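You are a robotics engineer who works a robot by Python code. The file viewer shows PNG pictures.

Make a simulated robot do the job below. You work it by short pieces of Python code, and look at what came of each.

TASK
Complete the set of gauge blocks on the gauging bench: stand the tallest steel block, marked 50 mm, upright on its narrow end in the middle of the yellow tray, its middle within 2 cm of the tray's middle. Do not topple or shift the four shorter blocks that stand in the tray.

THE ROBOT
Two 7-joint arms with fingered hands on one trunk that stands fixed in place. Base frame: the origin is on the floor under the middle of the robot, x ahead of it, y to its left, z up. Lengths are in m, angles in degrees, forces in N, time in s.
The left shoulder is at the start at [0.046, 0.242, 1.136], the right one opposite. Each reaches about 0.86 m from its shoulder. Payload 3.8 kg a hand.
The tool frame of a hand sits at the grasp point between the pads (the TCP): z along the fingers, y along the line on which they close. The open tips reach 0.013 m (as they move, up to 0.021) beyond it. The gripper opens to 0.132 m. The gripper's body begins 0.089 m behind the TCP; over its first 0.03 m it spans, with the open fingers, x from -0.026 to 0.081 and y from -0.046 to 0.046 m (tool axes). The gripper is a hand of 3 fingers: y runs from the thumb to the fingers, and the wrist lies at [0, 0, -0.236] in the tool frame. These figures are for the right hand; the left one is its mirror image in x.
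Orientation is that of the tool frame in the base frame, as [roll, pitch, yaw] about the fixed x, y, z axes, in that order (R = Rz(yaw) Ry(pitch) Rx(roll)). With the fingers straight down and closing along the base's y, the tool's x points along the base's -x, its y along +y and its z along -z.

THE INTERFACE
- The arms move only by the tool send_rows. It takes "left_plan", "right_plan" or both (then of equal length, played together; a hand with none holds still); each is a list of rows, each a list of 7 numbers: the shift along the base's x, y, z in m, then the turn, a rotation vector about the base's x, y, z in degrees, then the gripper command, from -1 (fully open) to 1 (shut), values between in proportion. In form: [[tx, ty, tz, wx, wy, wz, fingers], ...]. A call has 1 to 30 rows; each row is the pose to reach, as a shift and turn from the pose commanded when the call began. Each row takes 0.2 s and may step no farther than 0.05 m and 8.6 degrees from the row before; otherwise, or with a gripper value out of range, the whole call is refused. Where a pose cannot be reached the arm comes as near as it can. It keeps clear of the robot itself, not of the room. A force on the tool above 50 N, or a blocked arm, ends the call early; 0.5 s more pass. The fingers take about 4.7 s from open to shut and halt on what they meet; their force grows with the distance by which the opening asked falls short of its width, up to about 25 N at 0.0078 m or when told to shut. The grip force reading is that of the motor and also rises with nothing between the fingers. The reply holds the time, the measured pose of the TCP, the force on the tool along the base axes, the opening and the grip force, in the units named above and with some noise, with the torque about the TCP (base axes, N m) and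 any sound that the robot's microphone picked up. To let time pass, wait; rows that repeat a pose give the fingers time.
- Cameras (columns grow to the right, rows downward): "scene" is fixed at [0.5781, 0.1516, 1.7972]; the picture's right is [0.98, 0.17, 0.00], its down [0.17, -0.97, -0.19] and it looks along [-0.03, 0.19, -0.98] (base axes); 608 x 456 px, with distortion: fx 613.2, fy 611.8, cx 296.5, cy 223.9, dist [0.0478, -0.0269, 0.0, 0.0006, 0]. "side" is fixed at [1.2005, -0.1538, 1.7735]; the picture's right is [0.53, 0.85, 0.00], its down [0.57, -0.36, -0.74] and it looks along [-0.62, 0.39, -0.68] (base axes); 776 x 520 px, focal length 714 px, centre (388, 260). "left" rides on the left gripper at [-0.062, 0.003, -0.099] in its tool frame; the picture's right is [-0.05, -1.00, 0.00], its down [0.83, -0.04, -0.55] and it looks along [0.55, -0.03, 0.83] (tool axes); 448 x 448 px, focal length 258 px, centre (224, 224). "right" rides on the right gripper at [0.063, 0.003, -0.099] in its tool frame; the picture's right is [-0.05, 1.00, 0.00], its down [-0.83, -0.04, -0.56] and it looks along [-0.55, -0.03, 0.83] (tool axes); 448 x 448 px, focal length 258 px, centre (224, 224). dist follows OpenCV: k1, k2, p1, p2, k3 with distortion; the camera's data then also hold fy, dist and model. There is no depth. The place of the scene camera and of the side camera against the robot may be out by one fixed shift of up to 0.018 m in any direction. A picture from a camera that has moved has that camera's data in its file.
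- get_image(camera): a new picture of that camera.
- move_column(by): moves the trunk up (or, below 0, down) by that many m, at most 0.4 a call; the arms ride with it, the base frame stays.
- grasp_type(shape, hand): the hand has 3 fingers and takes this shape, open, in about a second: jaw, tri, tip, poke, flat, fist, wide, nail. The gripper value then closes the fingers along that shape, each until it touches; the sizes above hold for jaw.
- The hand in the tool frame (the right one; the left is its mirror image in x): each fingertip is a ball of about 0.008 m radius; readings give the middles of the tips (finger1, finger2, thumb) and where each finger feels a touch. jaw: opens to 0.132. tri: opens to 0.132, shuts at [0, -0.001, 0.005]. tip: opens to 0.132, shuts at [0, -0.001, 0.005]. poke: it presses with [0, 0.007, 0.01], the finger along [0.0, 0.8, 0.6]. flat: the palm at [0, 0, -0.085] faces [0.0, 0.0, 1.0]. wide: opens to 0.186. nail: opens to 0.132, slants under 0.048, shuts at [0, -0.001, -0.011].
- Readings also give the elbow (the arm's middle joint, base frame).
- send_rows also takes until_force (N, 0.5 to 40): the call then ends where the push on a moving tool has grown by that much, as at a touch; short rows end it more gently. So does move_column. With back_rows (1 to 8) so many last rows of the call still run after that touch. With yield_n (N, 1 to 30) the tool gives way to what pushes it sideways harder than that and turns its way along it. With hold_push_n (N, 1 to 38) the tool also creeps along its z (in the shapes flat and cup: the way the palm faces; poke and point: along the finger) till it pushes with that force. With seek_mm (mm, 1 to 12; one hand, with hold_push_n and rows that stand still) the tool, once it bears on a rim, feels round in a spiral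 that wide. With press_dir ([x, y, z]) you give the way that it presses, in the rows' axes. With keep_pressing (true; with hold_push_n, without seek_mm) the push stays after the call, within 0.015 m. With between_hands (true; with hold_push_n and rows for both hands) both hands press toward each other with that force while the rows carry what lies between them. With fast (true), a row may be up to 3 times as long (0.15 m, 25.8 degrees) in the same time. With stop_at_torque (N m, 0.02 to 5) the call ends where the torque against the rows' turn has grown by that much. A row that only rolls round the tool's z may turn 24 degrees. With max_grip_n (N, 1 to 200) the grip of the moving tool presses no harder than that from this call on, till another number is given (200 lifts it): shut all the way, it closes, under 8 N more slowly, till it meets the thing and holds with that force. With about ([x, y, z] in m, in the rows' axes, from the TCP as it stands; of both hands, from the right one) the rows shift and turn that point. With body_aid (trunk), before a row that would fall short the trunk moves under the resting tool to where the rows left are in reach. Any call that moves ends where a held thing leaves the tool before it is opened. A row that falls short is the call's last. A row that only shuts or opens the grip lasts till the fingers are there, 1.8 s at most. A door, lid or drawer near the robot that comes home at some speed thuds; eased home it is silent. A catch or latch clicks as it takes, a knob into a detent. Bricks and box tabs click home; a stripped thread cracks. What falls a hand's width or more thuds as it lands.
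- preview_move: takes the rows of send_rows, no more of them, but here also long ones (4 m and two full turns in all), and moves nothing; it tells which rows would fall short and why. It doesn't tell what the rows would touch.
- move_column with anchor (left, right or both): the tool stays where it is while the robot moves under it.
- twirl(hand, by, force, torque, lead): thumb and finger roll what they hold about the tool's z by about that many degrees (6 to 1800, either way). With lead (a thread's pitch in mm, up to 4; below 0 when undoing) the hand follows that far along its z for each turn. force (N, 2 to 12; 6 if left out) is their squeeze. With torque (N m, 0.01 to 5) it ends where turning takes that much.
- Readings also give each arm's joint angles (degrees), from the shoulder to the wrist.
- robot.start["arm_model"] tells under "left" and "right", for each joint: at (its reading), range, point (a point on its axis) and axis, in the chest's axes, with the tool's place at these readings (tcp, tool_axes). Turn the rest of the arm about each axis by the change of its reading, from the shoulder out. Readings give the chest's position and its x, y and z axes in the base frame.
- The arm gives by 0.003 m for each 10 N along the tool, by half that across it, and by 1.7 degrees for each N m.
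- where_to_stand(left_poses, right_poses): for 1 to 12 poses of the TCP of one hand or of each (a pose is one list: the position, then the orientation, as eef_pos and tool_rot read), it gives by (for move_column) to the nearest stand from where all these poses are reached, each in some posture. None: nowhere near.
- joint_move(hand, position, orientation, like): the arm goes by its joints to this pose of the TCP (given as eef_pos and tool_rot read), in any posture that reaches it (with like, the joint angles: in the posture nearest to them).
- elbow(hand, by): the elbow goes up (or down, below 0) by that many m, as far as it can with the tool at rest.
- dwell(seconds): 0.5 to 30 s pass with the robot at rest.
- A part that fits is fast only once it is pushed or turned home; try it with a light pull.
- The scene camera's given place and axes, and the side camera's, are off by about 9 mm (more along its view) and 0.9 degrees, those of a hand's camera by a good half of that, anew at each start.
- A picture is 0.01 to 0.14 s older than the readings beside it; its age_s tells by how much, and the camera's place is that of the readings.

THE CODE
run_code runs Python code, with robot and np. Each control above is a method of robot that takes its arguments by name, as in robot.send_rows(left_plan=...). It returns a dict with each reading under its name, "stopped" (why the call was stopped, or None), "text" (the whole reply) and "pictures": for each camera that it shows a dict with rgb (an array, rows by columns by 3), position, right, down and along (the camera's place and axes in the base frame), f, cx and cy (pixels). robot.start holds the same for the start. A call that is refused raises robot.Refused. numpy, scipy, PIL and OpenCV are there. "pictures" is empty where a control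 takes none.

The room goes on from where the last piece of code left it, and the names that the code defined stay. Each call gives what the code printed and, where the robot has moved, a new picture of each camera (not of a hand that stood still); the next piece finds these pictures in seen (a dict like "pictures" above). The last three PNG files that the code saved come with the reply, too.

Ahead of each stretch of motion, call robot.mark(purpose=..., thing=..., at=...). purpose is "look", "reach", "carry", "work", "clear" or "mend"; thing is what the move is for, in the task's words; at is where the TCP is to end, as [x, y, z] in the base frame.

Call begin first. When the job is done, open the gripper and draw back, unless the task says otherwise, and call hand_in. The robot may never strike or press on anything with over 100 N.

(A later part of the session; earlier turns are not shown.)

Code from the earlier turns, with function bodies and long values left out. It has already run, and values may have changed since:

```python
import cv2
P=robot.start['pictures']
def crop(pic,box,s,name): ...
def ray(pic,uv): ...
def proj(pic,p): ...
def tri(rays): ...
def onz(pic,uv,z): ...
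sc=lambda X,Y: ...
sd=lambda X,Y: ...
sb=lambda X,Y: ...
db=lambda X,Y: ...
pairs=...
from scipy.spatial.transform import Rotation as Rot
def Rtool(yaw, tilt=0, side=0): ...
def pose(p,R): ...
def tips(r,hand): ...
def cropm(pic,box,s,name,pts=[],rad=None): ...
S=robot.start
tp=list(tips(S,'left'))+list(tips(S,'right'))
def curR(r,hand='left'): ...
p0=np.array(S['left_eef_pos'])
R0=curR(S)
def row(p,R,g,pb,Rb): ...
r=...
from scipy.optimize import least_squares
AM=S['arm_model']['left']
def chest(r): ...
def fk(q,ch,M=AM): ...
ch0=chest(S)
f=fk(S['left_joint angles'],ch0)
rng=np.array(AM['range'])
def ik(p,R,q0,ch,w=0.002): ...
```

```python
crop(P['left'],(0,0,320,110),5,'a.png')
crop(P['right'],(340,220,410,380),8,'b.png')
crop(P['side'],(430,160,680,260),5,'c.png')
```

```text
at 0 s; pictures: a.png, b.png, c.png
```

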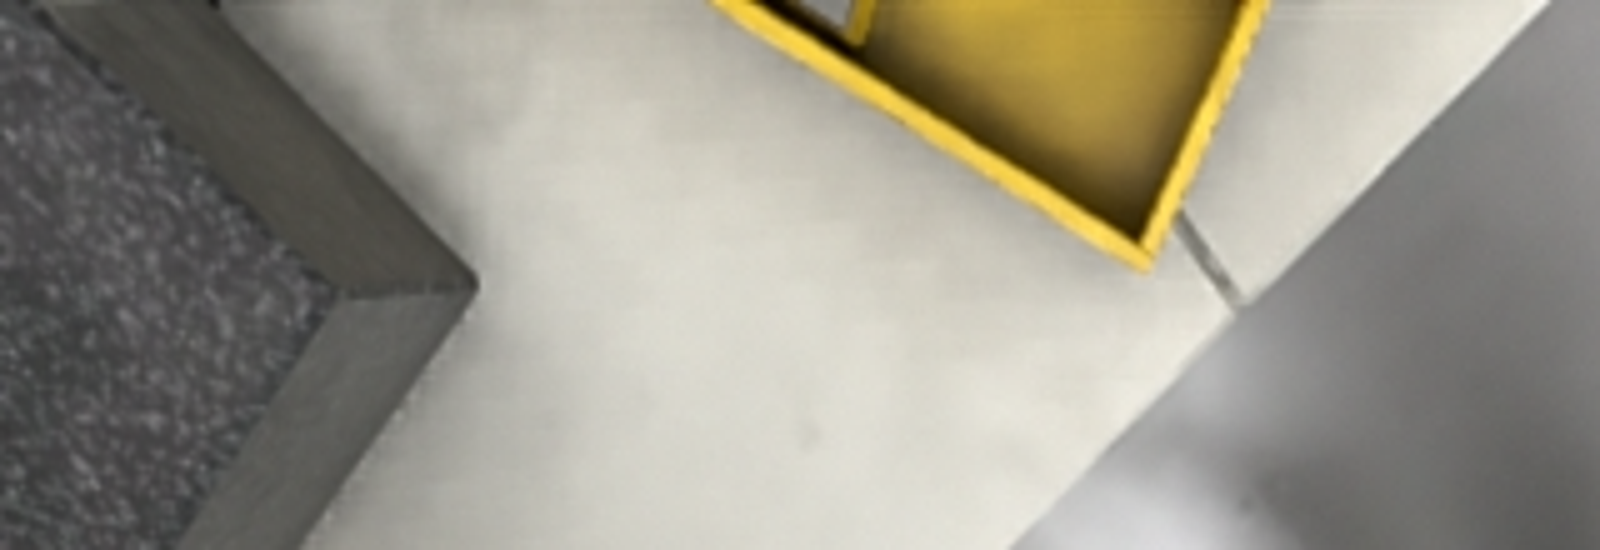

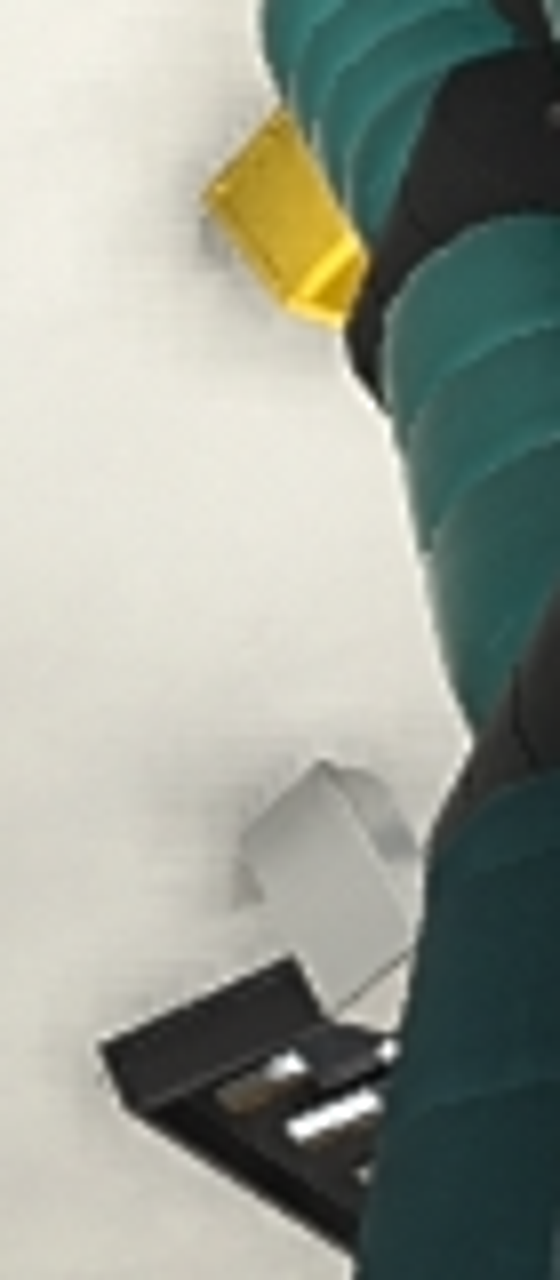

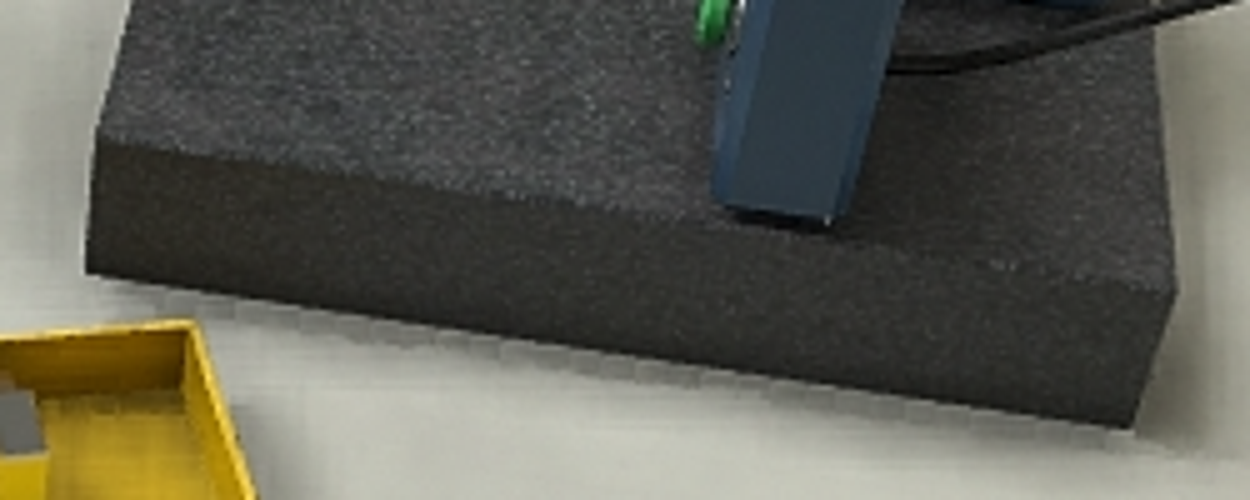

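```python
crop(P['scene'],(165,55,225,105),12,'a.png')
crop(P['scene'],(380,30,608,280),4,'b.png')
crop(P['side'],(540,295,730,515),5,'c.png')
```

```text
at 0 s; pictures: a.png, b.png, c.png
```

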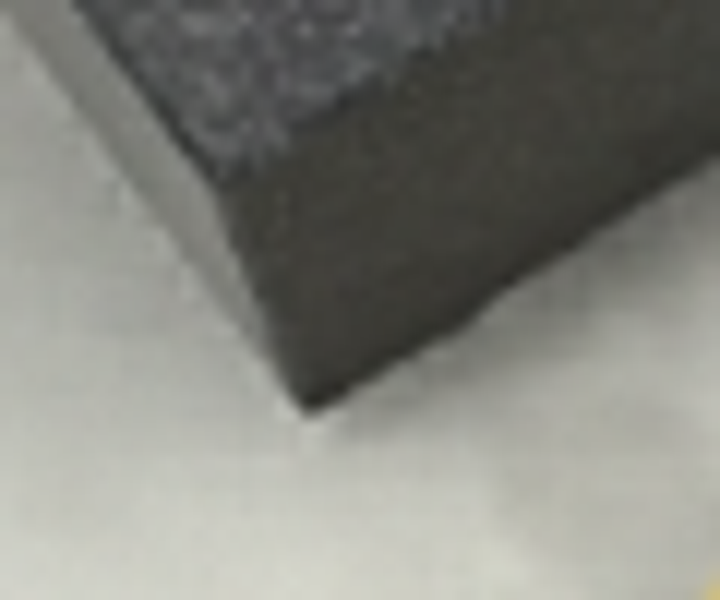

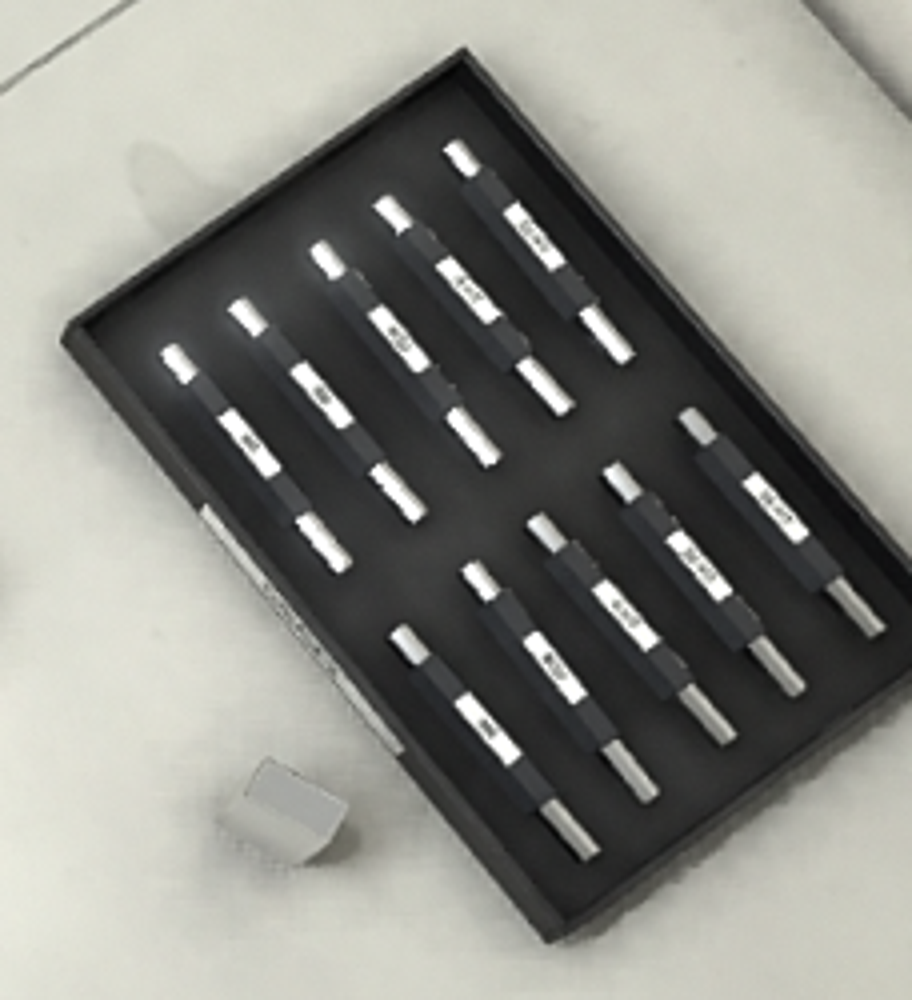

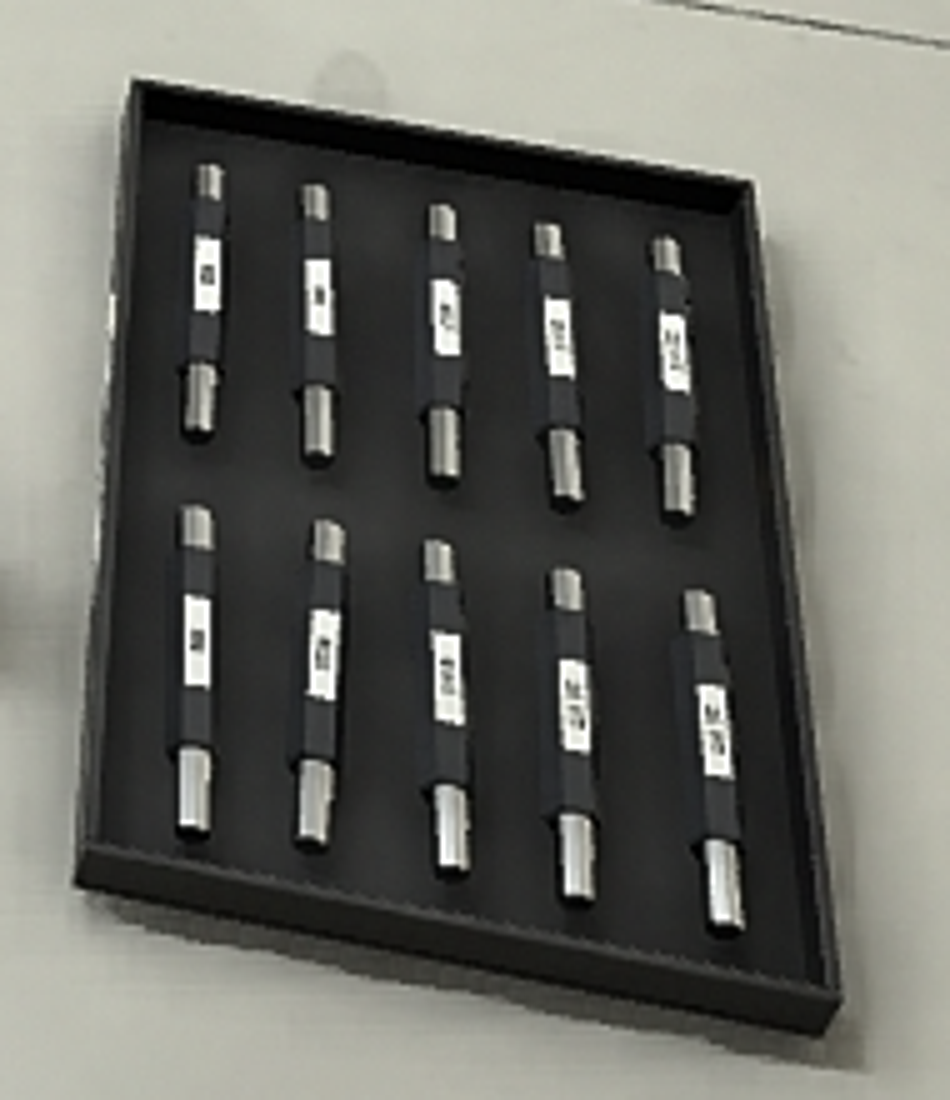

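```python
np.set_printoptions(precision=4,suppress=True,linewidth=160)
def corr(pic,c):
    B=np.array([pic['right'],pic['down'],pic['along']]).T
    u,_,vt=np.linalg.svd(B);B=u@vt
    B2=B@Rot.from_rotvec(c[3:]).as_matrix()
    q=dict(pic);q['position']=np.array(pic['position'])+B@c[:3];q['right'],q['down'],q['along']=B2.T
    return q
PICS={'scene':('scene',P['scene']),'side':('side',P['side']),'l0':('left',P['left']),'r0':('right',P['right'])}
OBS=[]  # (pic, point name or xyz, uv, sigma)
for k,(a,b) in pairs.items():
    OBS+= [('scene',k,a,0.6),('side',k,b,0.6)]
s4=lambda X,Y:(380+X/4,30+Y/4); d5=lambda X,Y:(540+X/5,295+Y/5); r8=lambda X,Y:(340+X/8,220+Y/8)
for i,(a,b) in enumerate([((250,441),(207,273)),((322,395),(319,296)),((399,338),(446,317)),((468,290),(559,336)),((534,236),(674,351)),((488,729),(197,641)),((555,667),(323,655)),((625,614),(449,678)),((700,565),(574,706)),((776,507),(714,731)),((72,322),(132,78)),((465,46),(752,181))]):
    OBS+=[('scene','g%d'%i,s4(*a),0.5),('side','g%d'%i,d5(*b),0.5)]
OBS+=[('scene','kb',s4(547,942),0.7),('side','kb',d5(75,886),0.7),('r0','kb',r8(99,1046),0.7)]
OBS+=[('side','kt',d5(85,843),1),('r0','kt',r8(128,1108),1),('scene','kt',s4(567,932),1)]
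OBS+=[('r0','trayD',r8(286,312),0.7),('r0','trayDb',r8(202,198),0.7),('side','trayDb',sd(236,912),0.7)]
OBS+=[('r0','b4',r8(330,1012),1),('r0','b4b',r8(238,843),1),('side','b4b',db(392,812),0.7),('scene','b4b',sb(490,650),1),('r0','b1b',r8(320,760),0.7),('side','b1b',db(293,540),1)]
OBS+=[('l0','trayA',(1148/5,274/5),0.7),('l0','seam',(1243/5,308/5),0.7),('scene','seam',sc(60,568),0.7),('side','seam',sd(20,260),0.7)]
OBS+=[('l0','grb',(480/5,285/5),0.7),('l0','grt',(340/5,295/5),1),('scene','grb',(165+308/12,55+418/12),0.7),('scene','grt',(165+218/12,55+192/12),1),('side','grb',(430+86/5,160+273/5),0.7),('side','grt',(430+97/5,160+130/5),1)]
OBS+=[('scene',tp[2],(79.5,171.2),2),('scene',tp[3],(93,321.5),2),('scene',tp[4],(113.8,325),2),('side',tp[2],(332.2,125.7),1.5),('side',tp[0],(412,104.5),1.5),('side',tp[1],(403.5,98.5),1.5),('side',tp[5],(162.7,220),1.5),('side',tp[4],(260,192),1.5)]
LEVEL=[['trayA','trayB','trayC','trayD'],['kb','trayDb','b4b','b1b','seam','grb'],['g%d'%i for i in range(10)],['b1','b2','b3','b4']]
CAMS=['scene','side','left','right']
def bundle(verbose=True):
    names=sorted({o[1] for o in OBS if isinstance(o[1],str)})
    x0=np.r_[np.zeros(24),np.concatenate([tri([ray(PICS[o[0]][1],o[2]) for o in OBS if isinstance(o[1],str) and o[1]==n])[0] for n in names])]
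    def res(x):
        C={c:x[6*i:6*i+6] for i,c in enumerate(CAMS)};X={n:x[24+3*i:27+3*i] for i,n in enumerate(names)}
        pc={k:corr(v[1],C[v[0]]) for k,v in PICS.items()}
        r=[(proj(pc[k],X[n] if isinstance(n,str) else n)-uv)/s for k,n,uv,s in OBS]
        for c in CAMS:
            a,b=(0.012,0.7) if c in('scene','side') else (0.004,0.4)
            r.append(np.r_[C[c][:3]/a,np.degrees(C[c][3:])/b])
        for L in LEVEL:
            z=np.array([X[n][2] for n in L]);r.append((z-z.mean())/0.0007)
        return np.concatenate(r)
    s=least_squares(res,x0,loss='soft_l1',f_scale=2)
    x=s.x;r=res(x)
    if verbose:
        for i,o in enumerate(OBS):
            if np.abs(r[2*i:2*i+2]).max()>1.5: print('res',o[0],o[1],r[2*i:2*i+2]*o[3])
    return {c:x[6*i:6*i+6] for i,c in enumerate(CAMS)},{n:x[24+3*i:27+3*i] for i,n in enumerate(names)}
def report():
    for c in CAMS: print(c,CC[c][:3],np.degrees(CC[c][3:]))
    for g in (['trayA','trayB','trayC','trayD'],['b1','b2','b3','b4'],['L1','L2','L3','L4'],['R1','R2','R3','R4']):
        print(g,np.mean([X[k] for k in g],0),[(round(float(np.linalg.norm(X[g[(i+1)%4]]-X[g[i]])),4),round(float(np.degrees(np.arctan2(*(X[g[(i+1)%4]]-X[g[i]])[1::-1]))),1)) for i in range(4)])
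    for n in LEVEL[1]+['kt','g10','grt']: print(n,X[n])
CC,X=bundle();report()
```

```text
scene [ 0.0024  0.0033 -0.0086] [0.8246 0.4191 0.8477]
side [ 0.0058  0.0097 -0.0102] [-0.3093  0.0861 -0.441 ]
left [0.0013 0.0017 0.0063] [-0.3518  0.2031  0.0972]
right [-0.006   0.0025  0.0027] [-0.3053 -0.246  -0.016 ]
['trayA', 'trayB', 'trayC', 'trayD'] [0.505  0.3988 0.9174] [(0.1585, 65.6), (0.2371, -24.4), (0.1593, -114.2), (0.2377, 155.4)]
['b1', 'b2', 'b3', 'b4'] [0.7834 0.3539 0.9315] [(0.0181, 67.4), (0.0332, -22.8), (0.0176, -110.8), (0.0338, 158.0)]
['L1', 'L2', 'L3', 'L4'] [0.4497 0.4244 0.9249] [(0.0166, 64.8), (0.0326, -24.2), (0.0162, -112.9), (0.0332, 156.5)]
['R1', 'R2', 'R3', 'R4'] [0.5592 0.3742 0.9111] [(0.0166, 64.6), (0.0339, -26.6), (0.0156, -115.1), (0.034, 155.2)]
kb [0.8931 0.3257 0.8836]
trayDb [0.5806 0.2774 0.8836]
b4b [0.7973 0.3395 0.8839]
b1b [0.7642 0.3521 0.8838]
seam [0.3581 0.3527 0.8838]
grb [0.3533 0.5272 0.8838]
kt [0.8924 0.3264 0.9028]
g10 [0.6829 0.5354 0.9031]
grt [0.3534 0.5251 0.954 ]
at 0 s; pictures: none, as the robot has not moved
```

```python
for tilt in (40,45,50,55):
    R=Rtool(-22,tilt)
    for p in ([0.783,0.354,0.918],[0.778,0.356,0.96]):
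        r=robot.preview_move(left_plan=[row(p,R,0,p0,R0)])
        print(tilt,p,r['text'].split('\n')[0])
sdc=corr(P['side'],CC['side'])
print('gauge base',onz(sdc,(615,158),0.954),onz(sdc,(655,160),0.954),'blue',onz(sdc,(590,205),1.0),onz(sdc,(590,205),1.1),onz(sdc,(590,205),1.05), 'granite',onz(sdc,(665,218),0.954))
R=Rtool(-22,48)
zt=R.apply([0,0,1])
G=np.array([0.783,0.354,0.918])
q=np.array([80,57,-52,47,-85,47,-112.])
for nm,p in [('pre',G-0.14*zt),('g',G),('up',G+[-0.01,0,0.06]),('mid',[0.64,0.38,1.0]),('over',[0.505,0.399,0.98]),('pl',[0.505,0.399,0.92]),('back',np.array([0.505,0.399,0.92])-0.1*zt+[0,0,0.05])]:
    q,e,a,el=ik(np.array(p),R,q,ch0);print(nm,p,q.round(0),round(e,4),el)
```

```text
40 [0.783, 0.354, 0.918] left hand would fall short: row 1 (row 1: joint 1, 2 at its end (1 is at the shoulder); short by 0.12 m and 10.0 degrees; another posture of the arm reaches the last pose; with body_aid the robot looks for a place from which the rows are in reach)
40 [0.778, 0.356, 0.96] left hand would fall short: row 1 (row 1: joint 1, 2 at its end (1 is at the shoulder); short by 0.104 m and 9.0 degrees; another posture of the arm reaches the last pose; with body_aid the robot looks for a place from which the rows are in reach)
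45 [0.783, 0.354, 0.918] left hand would fall short: row 1 (row 1: joint 1, 2 at its end (1 is at the shoulder); short by 0.106 m and 10.0 degrees; another posture of the arm reaches the last pose; with body_aid the robot looks for a place from which the rows are in reach)
45 [0.778, 0.356, 0.96] left hand would fall short: row 1 (row 1: joint 1, 2 at its end (1 is at the shoulder); short by 0.088 m and 9.0 degrees; another posture of the arm reaches the last pose; with body_aid the robot looks for a place from which the rows are in reach)
50 [0.783, 0.354, 0.918] left hand would fall short: row 1 (row 1: joint 1, 2 at its end (1 is at the shoulder); short by 0.095 m and 10.0 degrees; another posture of the arm reaches the last pose; with body_aid the robot looks for a place from which the rows are in reach)
50 [0.778, 0.356, 0.96] left hand would fall short: row 1 (row 1: joint 1, 2 at its end (1 is at the shoulder); short by 0.074 m and 8.0 degrees; another posture of the arm reaches the last pose; with body_aid the robot looks for a place from which the rows are in reach)
55 [0.783, 0.354, 0.918] left hand would fall short: row 1 (row 1: joint 1, 2 at its end (1 is at the shoulder); short by 0.086 m and 9.0 degrees; another posture of the arm reaches the last pose; with body_aid the robot looks for a place from which the rows are in reach)
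55 [0.778, 0.356, 0.96] left hand would fall short: row 1 (row 1: joint 1, 2 at its end (1 is at the shoulder); short by 0.064 m and 7.0 degrees; another posture of the arm reaches the last pose; with body_aid the robot looks for a place from which the rows are in reach)
gauge base [0.4507 0.8643 0.954 ] [0.4976 0.9277 0.954 ] blue [0.5744 0.6656 1.    ] [0.6573 0.5593 1.1   ] [0.6159 0.6124 1.05  ] granite [0.6354 0.8039 0.954 ]
pre [0.6865 0.393  1.0117] [ 74.  81. -48.  79. -84.  46. -98.] 0.0 [0.2302 0.5121 1.1492]
g [0.783 0.354 0.918] [  80.   56.  -51.   46.  -85.   43. -115.] 0.0 [0.3215 0.4195 1.091 ]
up [0.773 0.354 0.978] [  83.   61.  -52.   54.  -87.   47. -108.] 0.0 [0.3121 0.4383 1.1204]
mid [0.64, 0.38, 1.0] [ 70.  90. -52.  93. -85.  39. -89.] 0.0 [0.191  0.5318 1.17  ]
over [0.505, 0.399, 0.98] [ 63. 116. -64. 119. -77.  18. -90.] 0.0 [0.0778 0.5406 1.2556]
pl [0.505, 0.399, 0.92] [ 59. 110. -67. 118. -97.  11. -76.] 0.0 [0.0985 0.5467 1.231 ]
back [0.4361 0.4268 1.0369] [  88.  132.  -83.  126.  -56.   26. -112.] 0.0 [-0.0134  0.5252  1.2734]
at 0 s; pictures: scene, side
```

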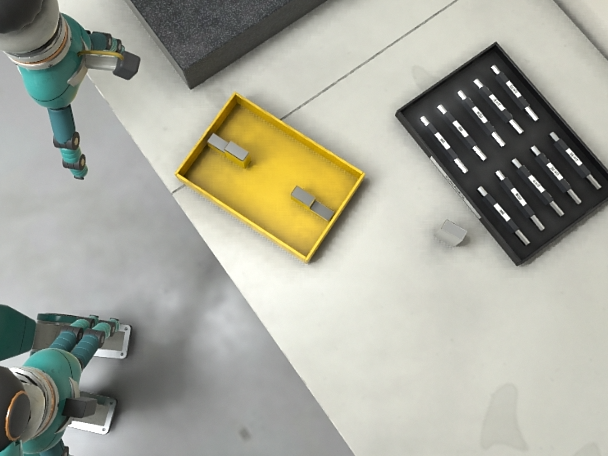

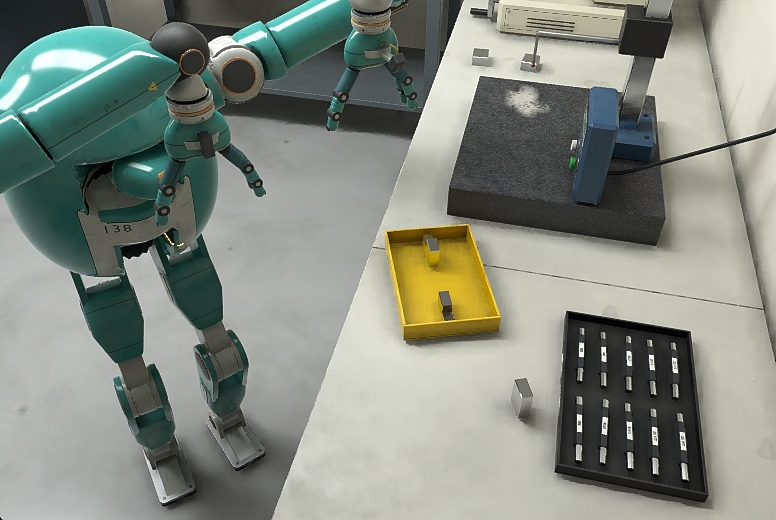

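```python
R=Rtool(-22,45);zt=R.apply([0,0,1])
pre=G-0.15*zt
qpre,e,a,el=ik(pre,R,np.array([72,76,-40,79,-88,52,-98.]),ch0);print(pre,qpre,e,el)
q0=np.array(S['left_joint angles'])
for s in np.linspace(0,1,11):
    a,b,pts=fk(q0+(qpre-q0)*s,ch0);print(round(s,1),a,b.apply([0,0,1]),pts[3],pts[5])
```

```text
[0.6847 0.3937 1.0241] [ 73.0543  77.9346 -40.6789  77.1403 -88.307   55.5387 -97.7762] 3.5386551212872747e-07 [0.2393 0.5062 1.1404]
0.0 [0.3109 0.38   1.1401] [ 0.0016  0.0006 -1.    ] [0.0988 0.5425 1.2416] [0.3105 0.3799 1.3765]
0.1 [0.3484 0.3798 1.1312] [ 0.0767 -0.1087 -0.9911] [0.1062 0.5463 1.2262] [0.3303 0.4055 1.3655]
0.2 [0.3872 0.3813 1.1222] [ 0.1537 -0.1976 -0.9682] [0.1157 0.5485 1.2112] [0.3509 0.4281 1.351 ]
0.3 [0.4268 0.3842 1.1124] [ 0.2299 -0.2652 -0.9364] [0.127  0.5492 1.1971] [0.3725 0.4468 1.3337]
0.4 [0.4665 0.3876 1.1014] [ 0.3034 -0.312  -0.9003] [0.14   0.5481 1.1841] [0.3948 0.4614 1.3141]
0.5 [0.5059 0.3912 1.089 ] [ 0.373  -0.3392 -0.8636] [0.1544 0.5453 1.1724] [0.4178 0.4713 1.2931]
0.6 [0.5444 0.3941 1.0756] [ 0.4379 -0.349  -0.8285] [0.1701 0.5408 1.1622] [0.441  0.4766 1.2714]
0.7 [0.5818 0.3961 1.0615] [ 0.4981 -0.3438 -0.796 ] [0.1867 0.5346 1.1538] [0.4641 0.4774 1.2496]
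0.8 [0.6177 0.3968 1.0476] [ 0.554  -0.3263 -0.7659] [0.204  0.5268 1.1473] [0.4869 0.4739 1.2286]
0.9 [0.6521 0.396  1.0348] [ 0.6062 -0.299  -0.737 ] [0.2216 0.5173 1.1428] [0.5088 0.4667 1.209 ]
1.0 [0.6847 0.3937 1.0241] [ 0.6556 -0.2649 -0.7071] [0.2393 0.5062 1.1404] [0.5297 0.4563 1.1912]
at 0 s; pictures: none, as the robot has not moved
```

```python
robot.mark(purpose="reach",thing="tallest steel block, marked 50 mm",at=[float(x) for x in G])
ps=pose(pre,R)
r=robot.joint_move(hand='left',position=ps[:3],orientation=ps[3:],like=[float(x) for x in qpre])
print(r['text'])
```

```text
t: 2.7
left_eef_pos: [0.6853, 0.3948, 1.0235]
left_tool_rot: [179.9, 44.9, 157.9]
left_wrist_force: [-0.5, -0.7, 0.9]
left_torque: [0.01, 0.01, 0.01]
left_finger_gap: 0.1318
left_grip_force: 0.1
left_shape: jaw
left_fingertips: [[-0.0121, 0.0745, 0.0051], [0.0118, 0.0744, 0.0047], [0.0002, -0.0746, 0.0043]]
left_joint angles: [73.1, 77.8, -40.3, 77.2, -88.7, 55.9, -97.6]
left_elbow: [0.2411, 0.5085, 1.1397]
right_eef_pos: [0.3665, 0.0685, 1.1138]
right_tool_rot: [-180.0, 0.0, -180.0]
right_wrist_force: [0.5, -0.1, -0.2]
right_torque: [0.0, -0.01, -0.03]
right_finger_gap: 0.1321
right_grip_force: 0.0
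right_shape: jaw
right_fingertips: [[0.0123, 0.0743, 0.0048], [-0.0131, 0.0741, 0.0051], [0.0003, -0.075, 0.0045]]
right_joint angles: [124.1, 29.6, -60.4, 93.3, 109.6, -104.3, 5.7]
right_elbow: [0.3651, -0.219, 1.2683]
trunk travel left (down, up): [-0.438, 0.044]
chest position: [0.0171, -0.0, 1.1407]
chest axes: [[0.9521, -0.0001, -0.3059], [0.0, 1.0, -0.0001], [0.3059, 0.0001, 0.9521]]
at 3 s; pictures: scene, left, side
```

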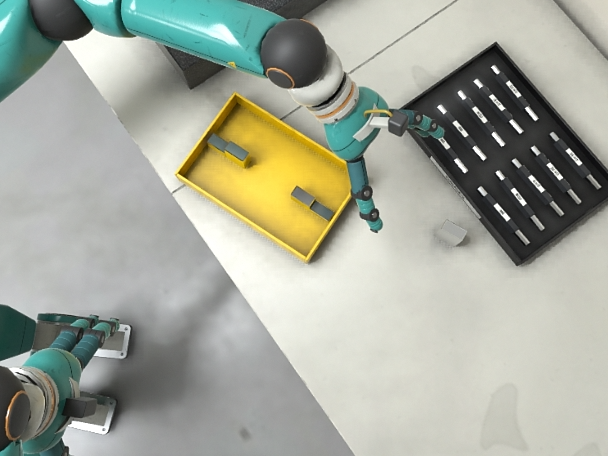

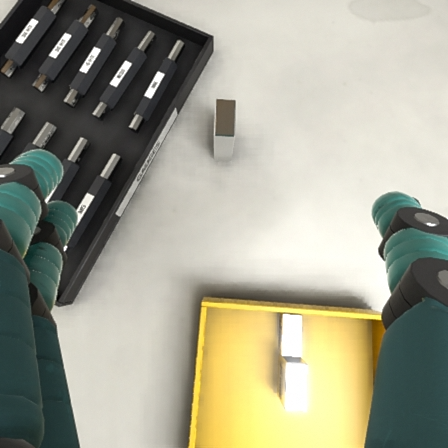

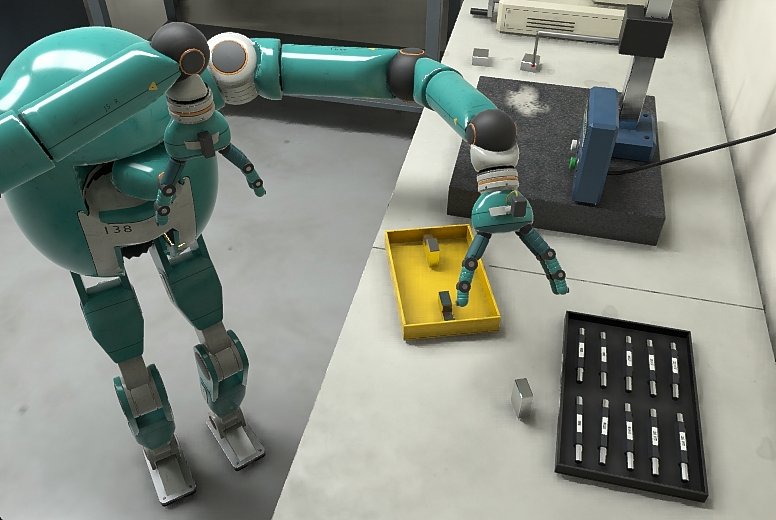

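```python
r1=r;P1=dict(seen)
print({a:b for a,b in P1['left'].items() if a!='rgb'})
lc=corr(P1['left'],CC['left'])
cropm(lc,(190,90,260,170),12,'a.png',[X[k] for k in('b1','b2','b3','b4','b1b')])
cropm(lc,(0,0,230,320),4,'b.png',[X[k] for k in X])
cropm(lc,(180,280,400,448),5,'c.png',[X[k] for k in X])
```

```text
{'position': array([0.6628, 0.4061, 1.1387]), 'right': array([-0.339 , -0.9401,  0.0349]), 'down': array([-0.9253,  0.3264, -0.1935]), 'along': array([ 0.1704, -0.0979, -0.9805]), 'f': 257.8, 'cx': 224.0, 'cy': 224.0, 'age_s': 0.019}
at 3 s; pictures: a.png, b.png, c.png
```

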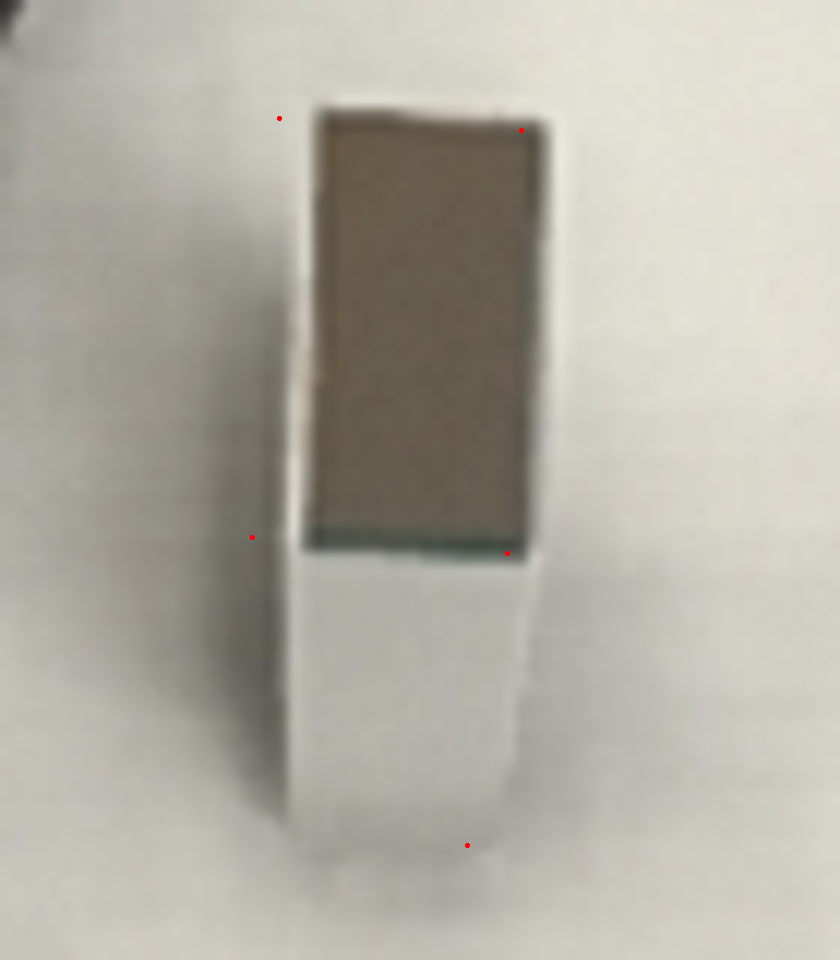

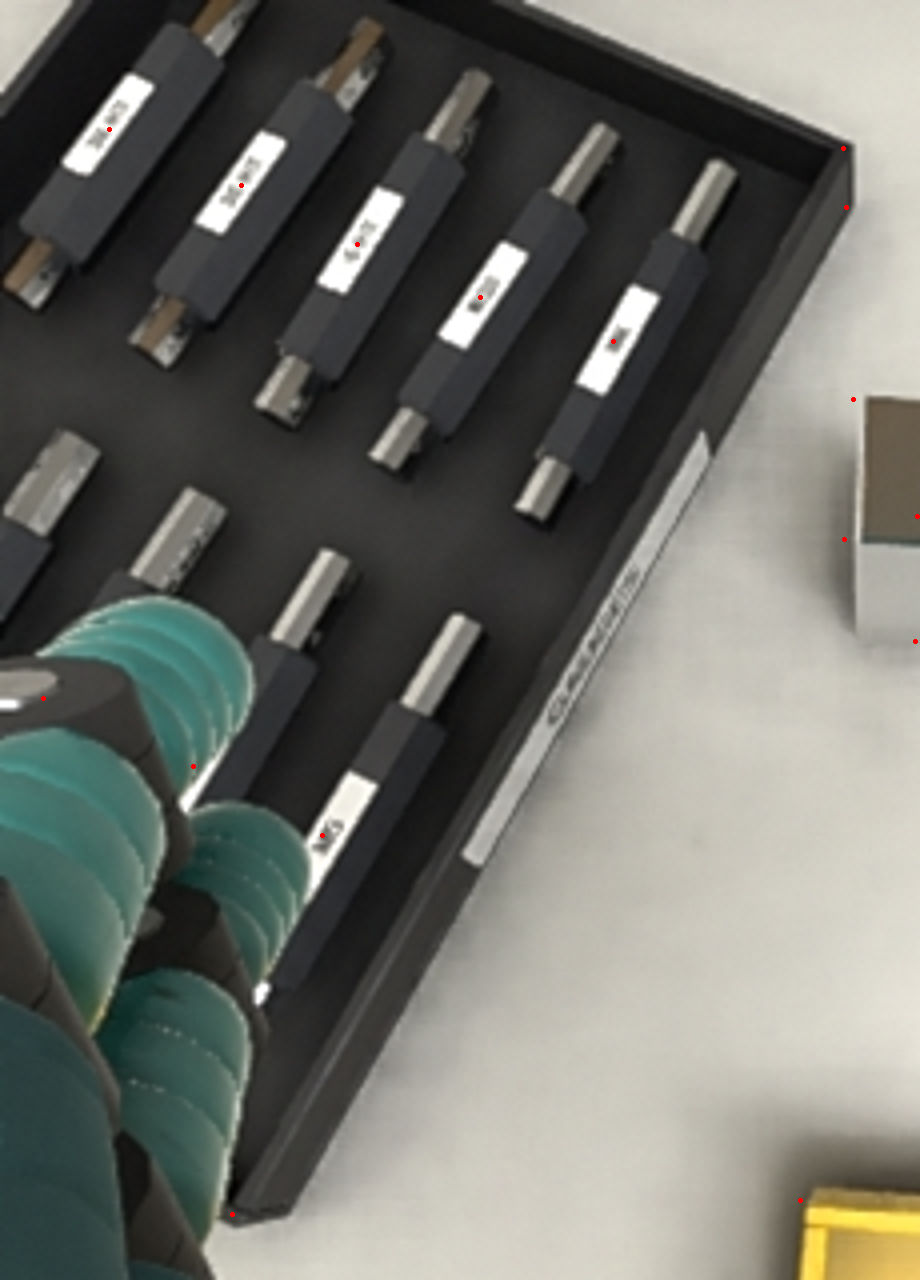

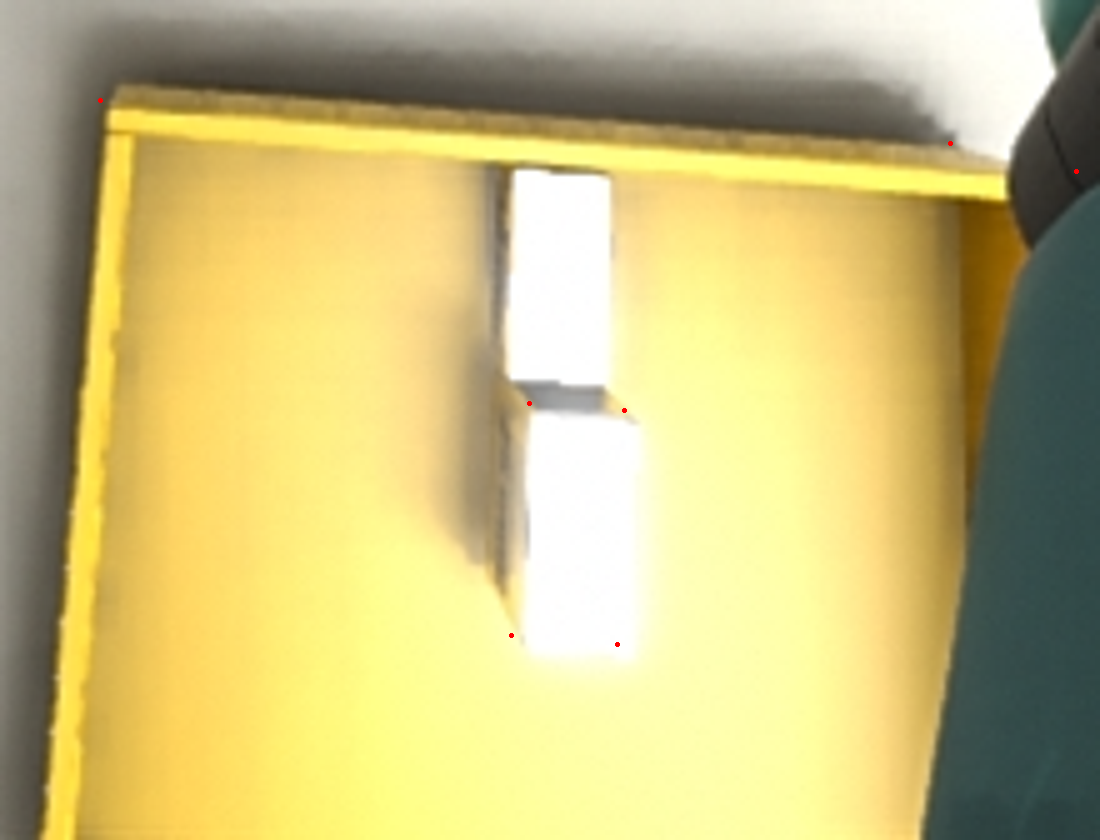

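```python
PICS['l1']=('left',P1['left'])
a12=lambda x,y:(190+x/12,90+y/12); b4=lambda x,y:(x/4,y/4); c5=lambda x,y:(180+x/5,280+y/5)
for n,uv,s in [('b1',a12(533,560),.5),('b2',a12(295,550),.5),('b3',a12(310,108),.5),('b4',a12(550,121),.5),('b1b',a12(505,845),1),
 ('g5',b4(618,340),.4),('g6',b4(484,295),.4),('g7',b4(361,241),.4),('g8',b4(241,183),.4),('g9',b4(108,124),.4),('kt',b4(853,144),.7),('kb',b4(856,205),.7),('g10',b4(243,1226),1),
 ('trayC',c5(106,108),.5),('R3',c5(527,410),1),('R4',c5(638,420),1),('R1',c5(636,660),1),('R2',c5(522,652),1)]:
    OBS.append(('l1',n,uv,s))
CC,X=bundle();report()
tp1=tips(r1,'left')
cropm(corr(P1['scene'],CC['scene']),(340,90,470,250),6,'a.png',tp1,0.008)
cropm(corr(P1['side'],CC['side']),(440,230,590,320),8,'b.png',tp1,0.008)
cropm(corr(P1['left'],CC['left']),(0,130,448,290),3,'c.png',tp1,0.008)
```

```text
scene [ 0.0035  0.0045 -0.0082] [0.9061 0.2881 0.9274]
side [ 0.0029  0.0102 -0.0066] [-0.2495  0.2031 -0.4524]
left [0.0004 0.0002 0.0072] [-0.6439  0.244   0.1449]
right [-0.0057  0.0021  0.0021] [-0.3048 -0.2827  0.0535]
['trayA', 'trayB', 'trayC', 'trayD'] [0.5042 0.3988 0.918 ] [(0.1581, 65.5), (0.2372, -24.3), (0.1595, -114.3), (0.2379, 155.3)]
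['b1', 'b2', 'b3', 'b4'] [0.7819 0.3528 0.9329] [(0.0171, 68.2), (0.0339, -22.0), (0.0174, -110.9), (0.0341, 157.6)]
['L1', 'L2', 'L3', 'L4'] [0.4489 0.4242 0.9256] [(0.0166, 64.7), (0.0326, -24.3), (0.0162, -113.0), (0.0332, 156.4)]
['R1', 'R2', 'R3', 'R4'] [0.5582 0.374  0.9117] [(0.0171, 66.7), (0.0338, -25.3), (0.0167, -113.0), (0.0339, 155.6)]
kb [0.891  0.3245 0.8848]
trayDb [0.5797 0.277  0.8847]
b4b [0.7958 0.3388 0.885 ]
b1b [0.7628 0.3506 0.8851]
seam [0.3572 0.3531 0.8847]
grb [0.3525 0.5268 0.8849]
kt [0.8904 0.3252 0.9043]
g10 [0.6813 0.5346 0.9035]
grt [0.3528 0.5247 0.9545]
at 3 s; pictures: a.png, b.png, c.png
```

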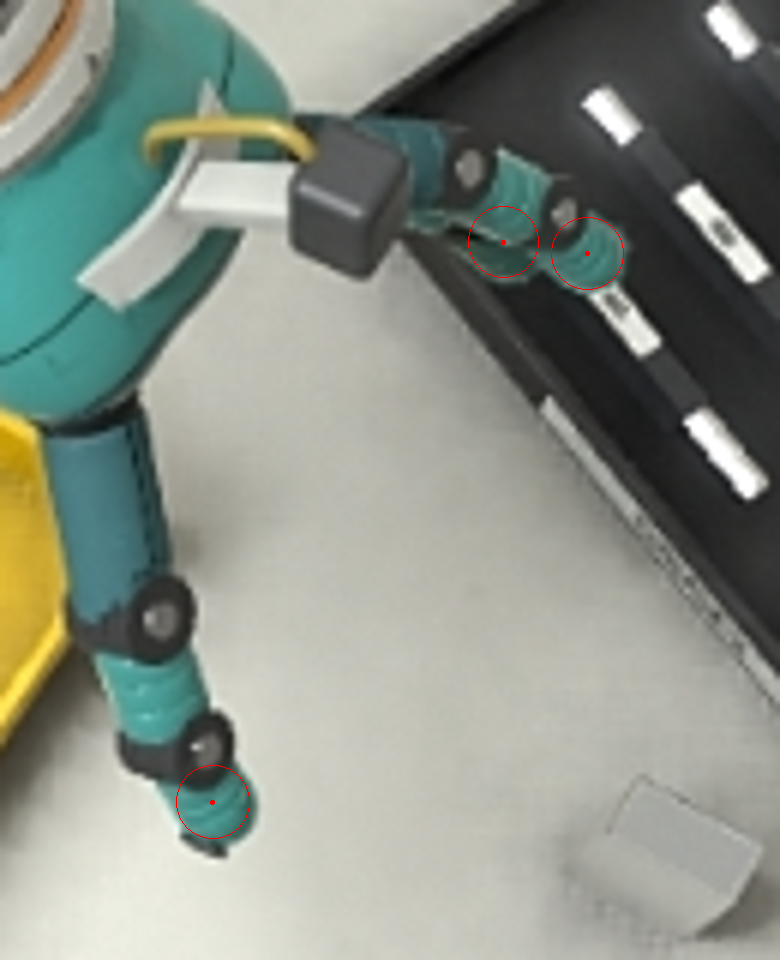

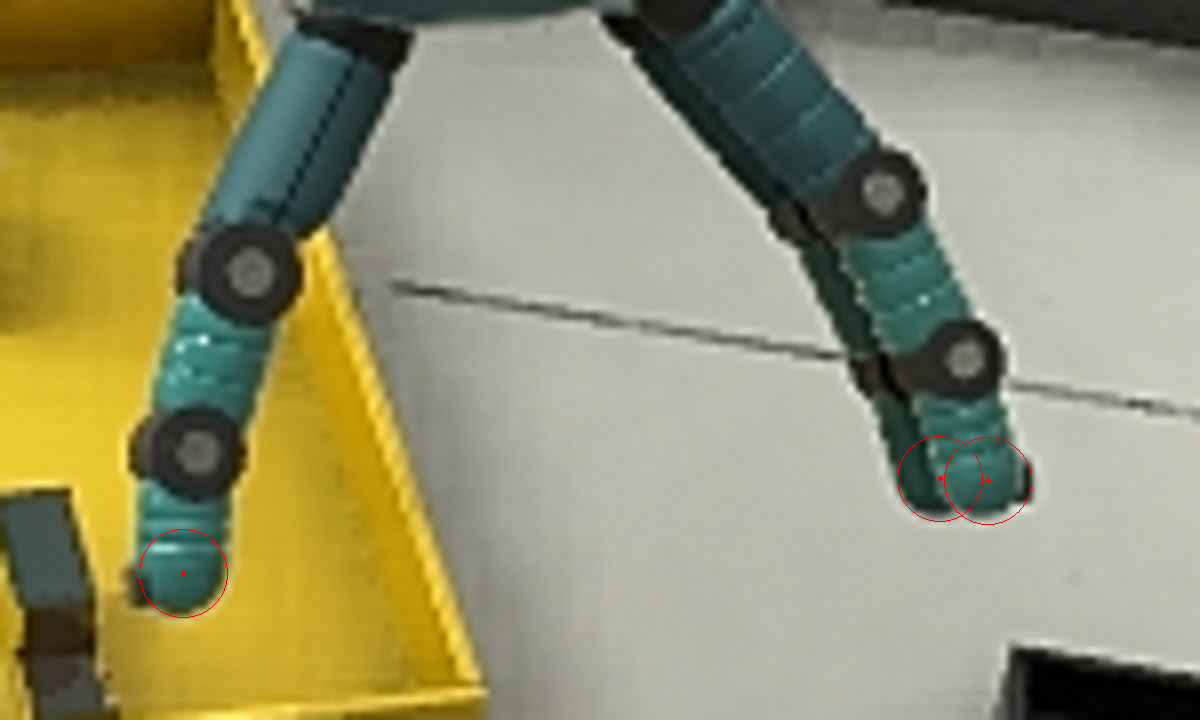

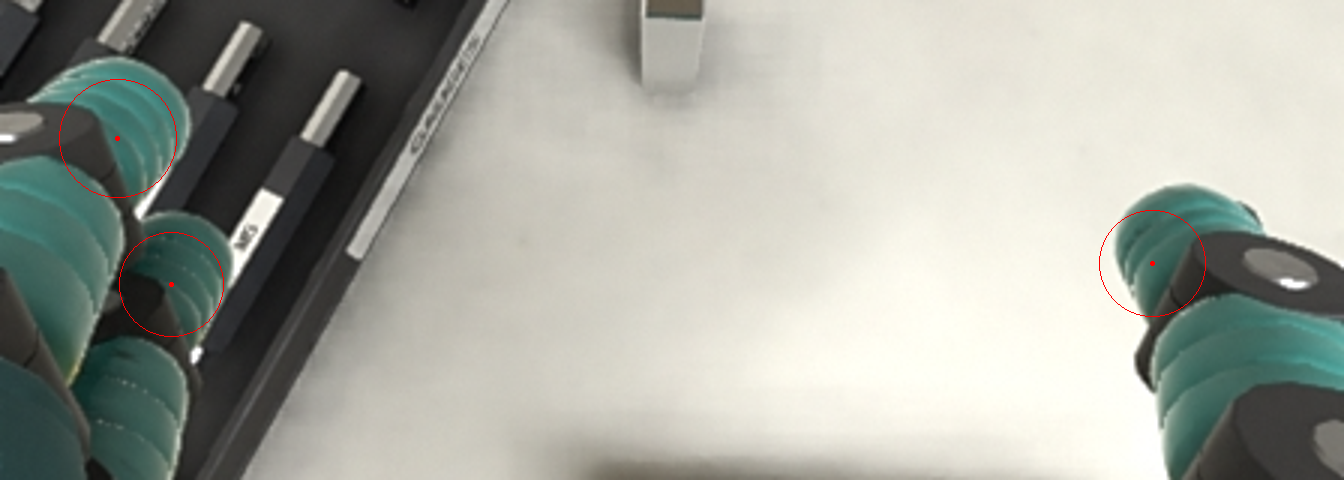

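```python
sil=[[(x/4,y/4) for x,y in [(155,596),(200,608),(240,645),(254,685),(243,725),(100,607)]],
     [(x/4,y/4) for x,y in [(243,802),(280,815),(305,845),(311,875),(205,810)]],
     [(x/3,130+y/3) for x,y in [(1190,184),(1150,196),(1120,225),(1116,245),(1225,191)]]]
lc=corr(P1['left'],CC['left'])
for i in range(3):
    ds=np.array([ray(lc,u)[1] for u in sil[i]]);ang=np.arcsin(0.0083/np.linalg.norm(tp1[i]-lc['position']))
    s=least_squares(lambda uv:(np.arccos(ds@ray(lc,uv)[1])-ang)*258,proj(lc,tp1[i]))
    print(s.x,proj(lc,tp1[i]),s.fun)
    OBS.append(('l1',tp1[i],tuple(s.x),1.2))
OBS+=[('scene',tp1[0],(340+592/6,90+255/6),0.8),('scene',tp1[2],(340+216/6,90+806/6),0.8),('side',tp1[0],(440+982/8,230+474/8),0.6),('side',tp1[1],(440+935/8,230+472/8),0.8),('side',tp1[2],(440+182/8,230+568/8),0.6)]
CC,X=bundle();report()
```

```text
[ 39.8074 170.0635] [ 39.2062 176.1638] [ 0.0547  0.3059 -0.103  -0.1373 -0.1718 -0.4331]
[ 57.8122 218.821 ] [ 57.1205 224.7569] [ 0.4619  0.5557 -0.1175 -0.5583 -0.9055]
[394.1772 210.1632] [384.2706 217.9051] [ 0.0223 -0.6713  0.2357  0.4949  0.6271]
res l1 [0.66   0.3246 1.0202] [-0.8166  1.8176]
scene [ 0.0044  0.0066 -0.0095] [1.1079 0.1559 0.901 ]
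side [ 0.0032  0.0112 -0.0099] [-0.2468  0.2028 -0.458 ]
left [-0.0019  0.0029  0.0101] [-0.5621  0.2461  0.1689]
right [-0.006  -0.0005  0.002 ] [-0.1885 -0.2752 -0.0394]
['trayA', 'trayB', 'trayC', 'trayD'] [0.5021 0.4012 0.9137] [(0.1595, 65.4), (0.239, -24.3), (0.1607, -114.2), (0.2399, 155.4)]
['b1', 'b2', 'b3', 'b4'] [0.7817 0.3551 0.9283] [(0.0172, 68.2), (0.0341, -22.0), (0.0175, -110.9), (0.0344, 157.5)]
['L1', 'L2', 'L3', 'L4'] [0.4466 0.4267 0.9214] [(0.0167, 64.8), (0.0329, -24.3), (0.0163, -112.9), (0.0335, 156.4)]
['R1', 'R2', 'R3', 'R4'] [0.5566 0.3764 0.907 ] [(0.0172, 66.6), (0.034, -25.3), (0.0168, -113.0), (0.0341, 155.6)]
kb [0.8915 0.3265 0.8801]
trayDb [0.5784 0.2786 0.8801]
b4b [0.7956 0.3409 0.8803]
b1b [0.7625 0.3528 0.8804]
seam [0.3538 0.355  0.8801]
grb [0.349  0.5303 0.8801]
kt [0.8909 0.3272 0.8997]
g10 [0.6805 0.5379 0.8991]
grt [0.3492 0.5285 0.9498]
at 3 s; pictures: none, as the robot has not moved
```

```python
cmd_p=pre.copy();cmd_R=R
def gval(gap): return float(1-2*gap/0.132)
def ease(n): 
    s=np.arange(1,n+1)/n; return s*s*(3-2*s)
C=np.array([0.7817,0.3551,0.912])
G=C-0.0085*zt
rows=[row(cmd_p+(G-cmd_p)*s,R,gval(0.042),cmd_p,cmd_R) for s in ease(17)]
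pv=robot.preview_move(left_plan=rows);print(pv['text'])
if 'fall short: row' not in pv['text']:
    robot.mark(purpose="reach",thing="tallest steel block, marked 50 mm",at=[float(x) for x in G])
    r=robot.send_rows(left_plan=rows);print(r['text'],G);cmd_p=G.copy()
```

```text
every row is in reach
left fingertips at the last pose, as now bent (base frame): [[0.815, 0.421, 0.923], [0.799, 0.428, 0.906], [0.751, 0.287, 0.915]]
t: 6.4
left_eef_pos: [0.7769, 0.3573, 0.9185]
left_tool_rot: [-180.0, 44.9, 157.9]
left_wrist_force: [0.5, -0.7, 0.1]
left_torque: [-0.03, -0.02, -0.02]
left_finger_gap: 0.0414
left_grip_force: 0.1
left_shape: jaw
left_fingertips: [[-0.0124, 0.0287, 0.0052], [0.0124, 0.0291, 0.0053], [-0.0002, -0.0298, 0.0032]]
left_joint angles: [79.2, 54.6, -44.7, 46.4, -92.3, 49.2, -112.6]
left_elbow: [0.3218, 0.4189, 1.0853]
right_eef_pos: [0.3664, 0.0684, 1.1135]
right_tool_rot: [-180.0, -0.1, -180.0]
right_wrist_force: [0.3, 0.8, -0.3]
right_torque: [0.0, 0.04, -0.03]
right_finger_gap: 0.1321
right_grip_force: 0.2
right_shape: jaw
right_fingertips: [[0.0123, 0.0743, 0.0048], [-0.0131, 0.0741, 0.0051], [0.0003, -0.075, 0.0045]]
right_joint angles: [124.0, 29.6, -60.4, 93.3, 109.6, -104.3, 5.7]
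right_elbow: [0.3651, -0.219, 1.2683]
left joints allow a turn about the tool's z of: [60.0, -280.0]
trunk travel left (down, up): [-0.438, 0.044]
chest position: [0.0168, -0.0001, 1.1407]
chest axes: [[0.9521, 0.0, -0.3057], [0.0, 1.0, 0.0], [0.3057, 0.0, 0.9521]] [0.7761 0.3574 0.918 ]
at 6 s; pictures: scene, left, side
```

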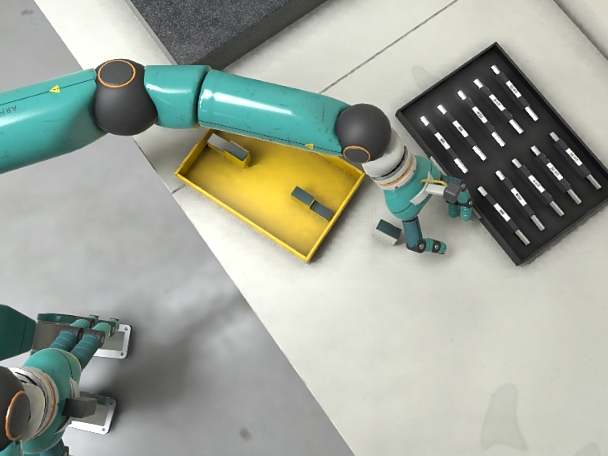

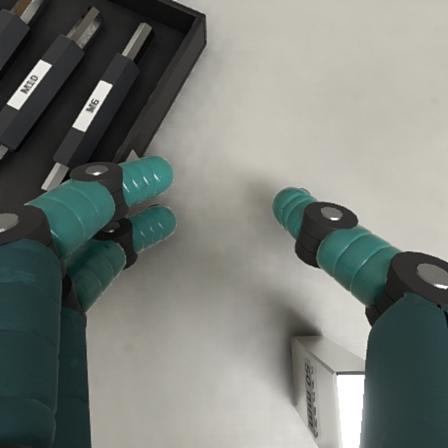

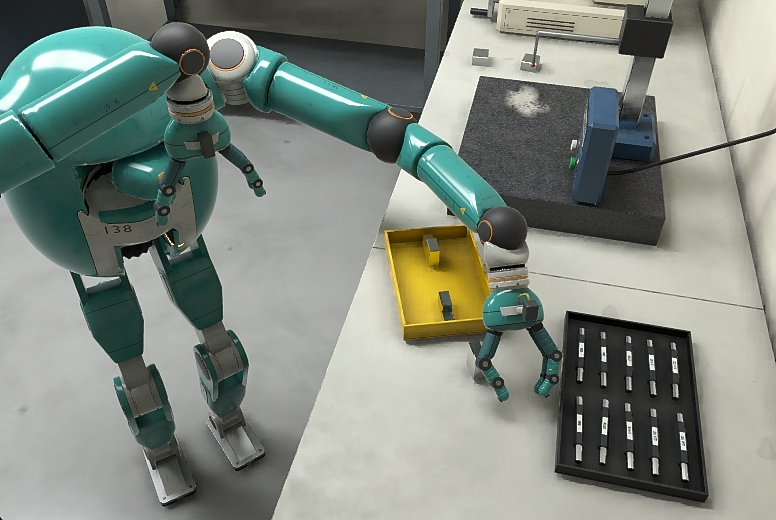

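```python
r2=r;P2=dict(seen)
P2b={c:robot.get_image(camera=c)['pictures'][c] for c in('scene','side','left')}
for c in P2b: print(c,np.abs(cv2.GaussianBlur(P2b[c]['rgb'].astype(float)-P2[c]['rgb'],(0,0),1.5)).max())
crop(P2b['scene'],(355,200,425,270),14,'a.png')
crop(P2b['side'],(450,325,520,395),14,'b.png')
crop(P2b['left'],(270,318,400,448),8,'c.png')
```

```text
scene 11.505410442445156
side 8.351167316044696
left 2.2581614971076847
at 6 s; pictures: a.png, b.png, c.png
```

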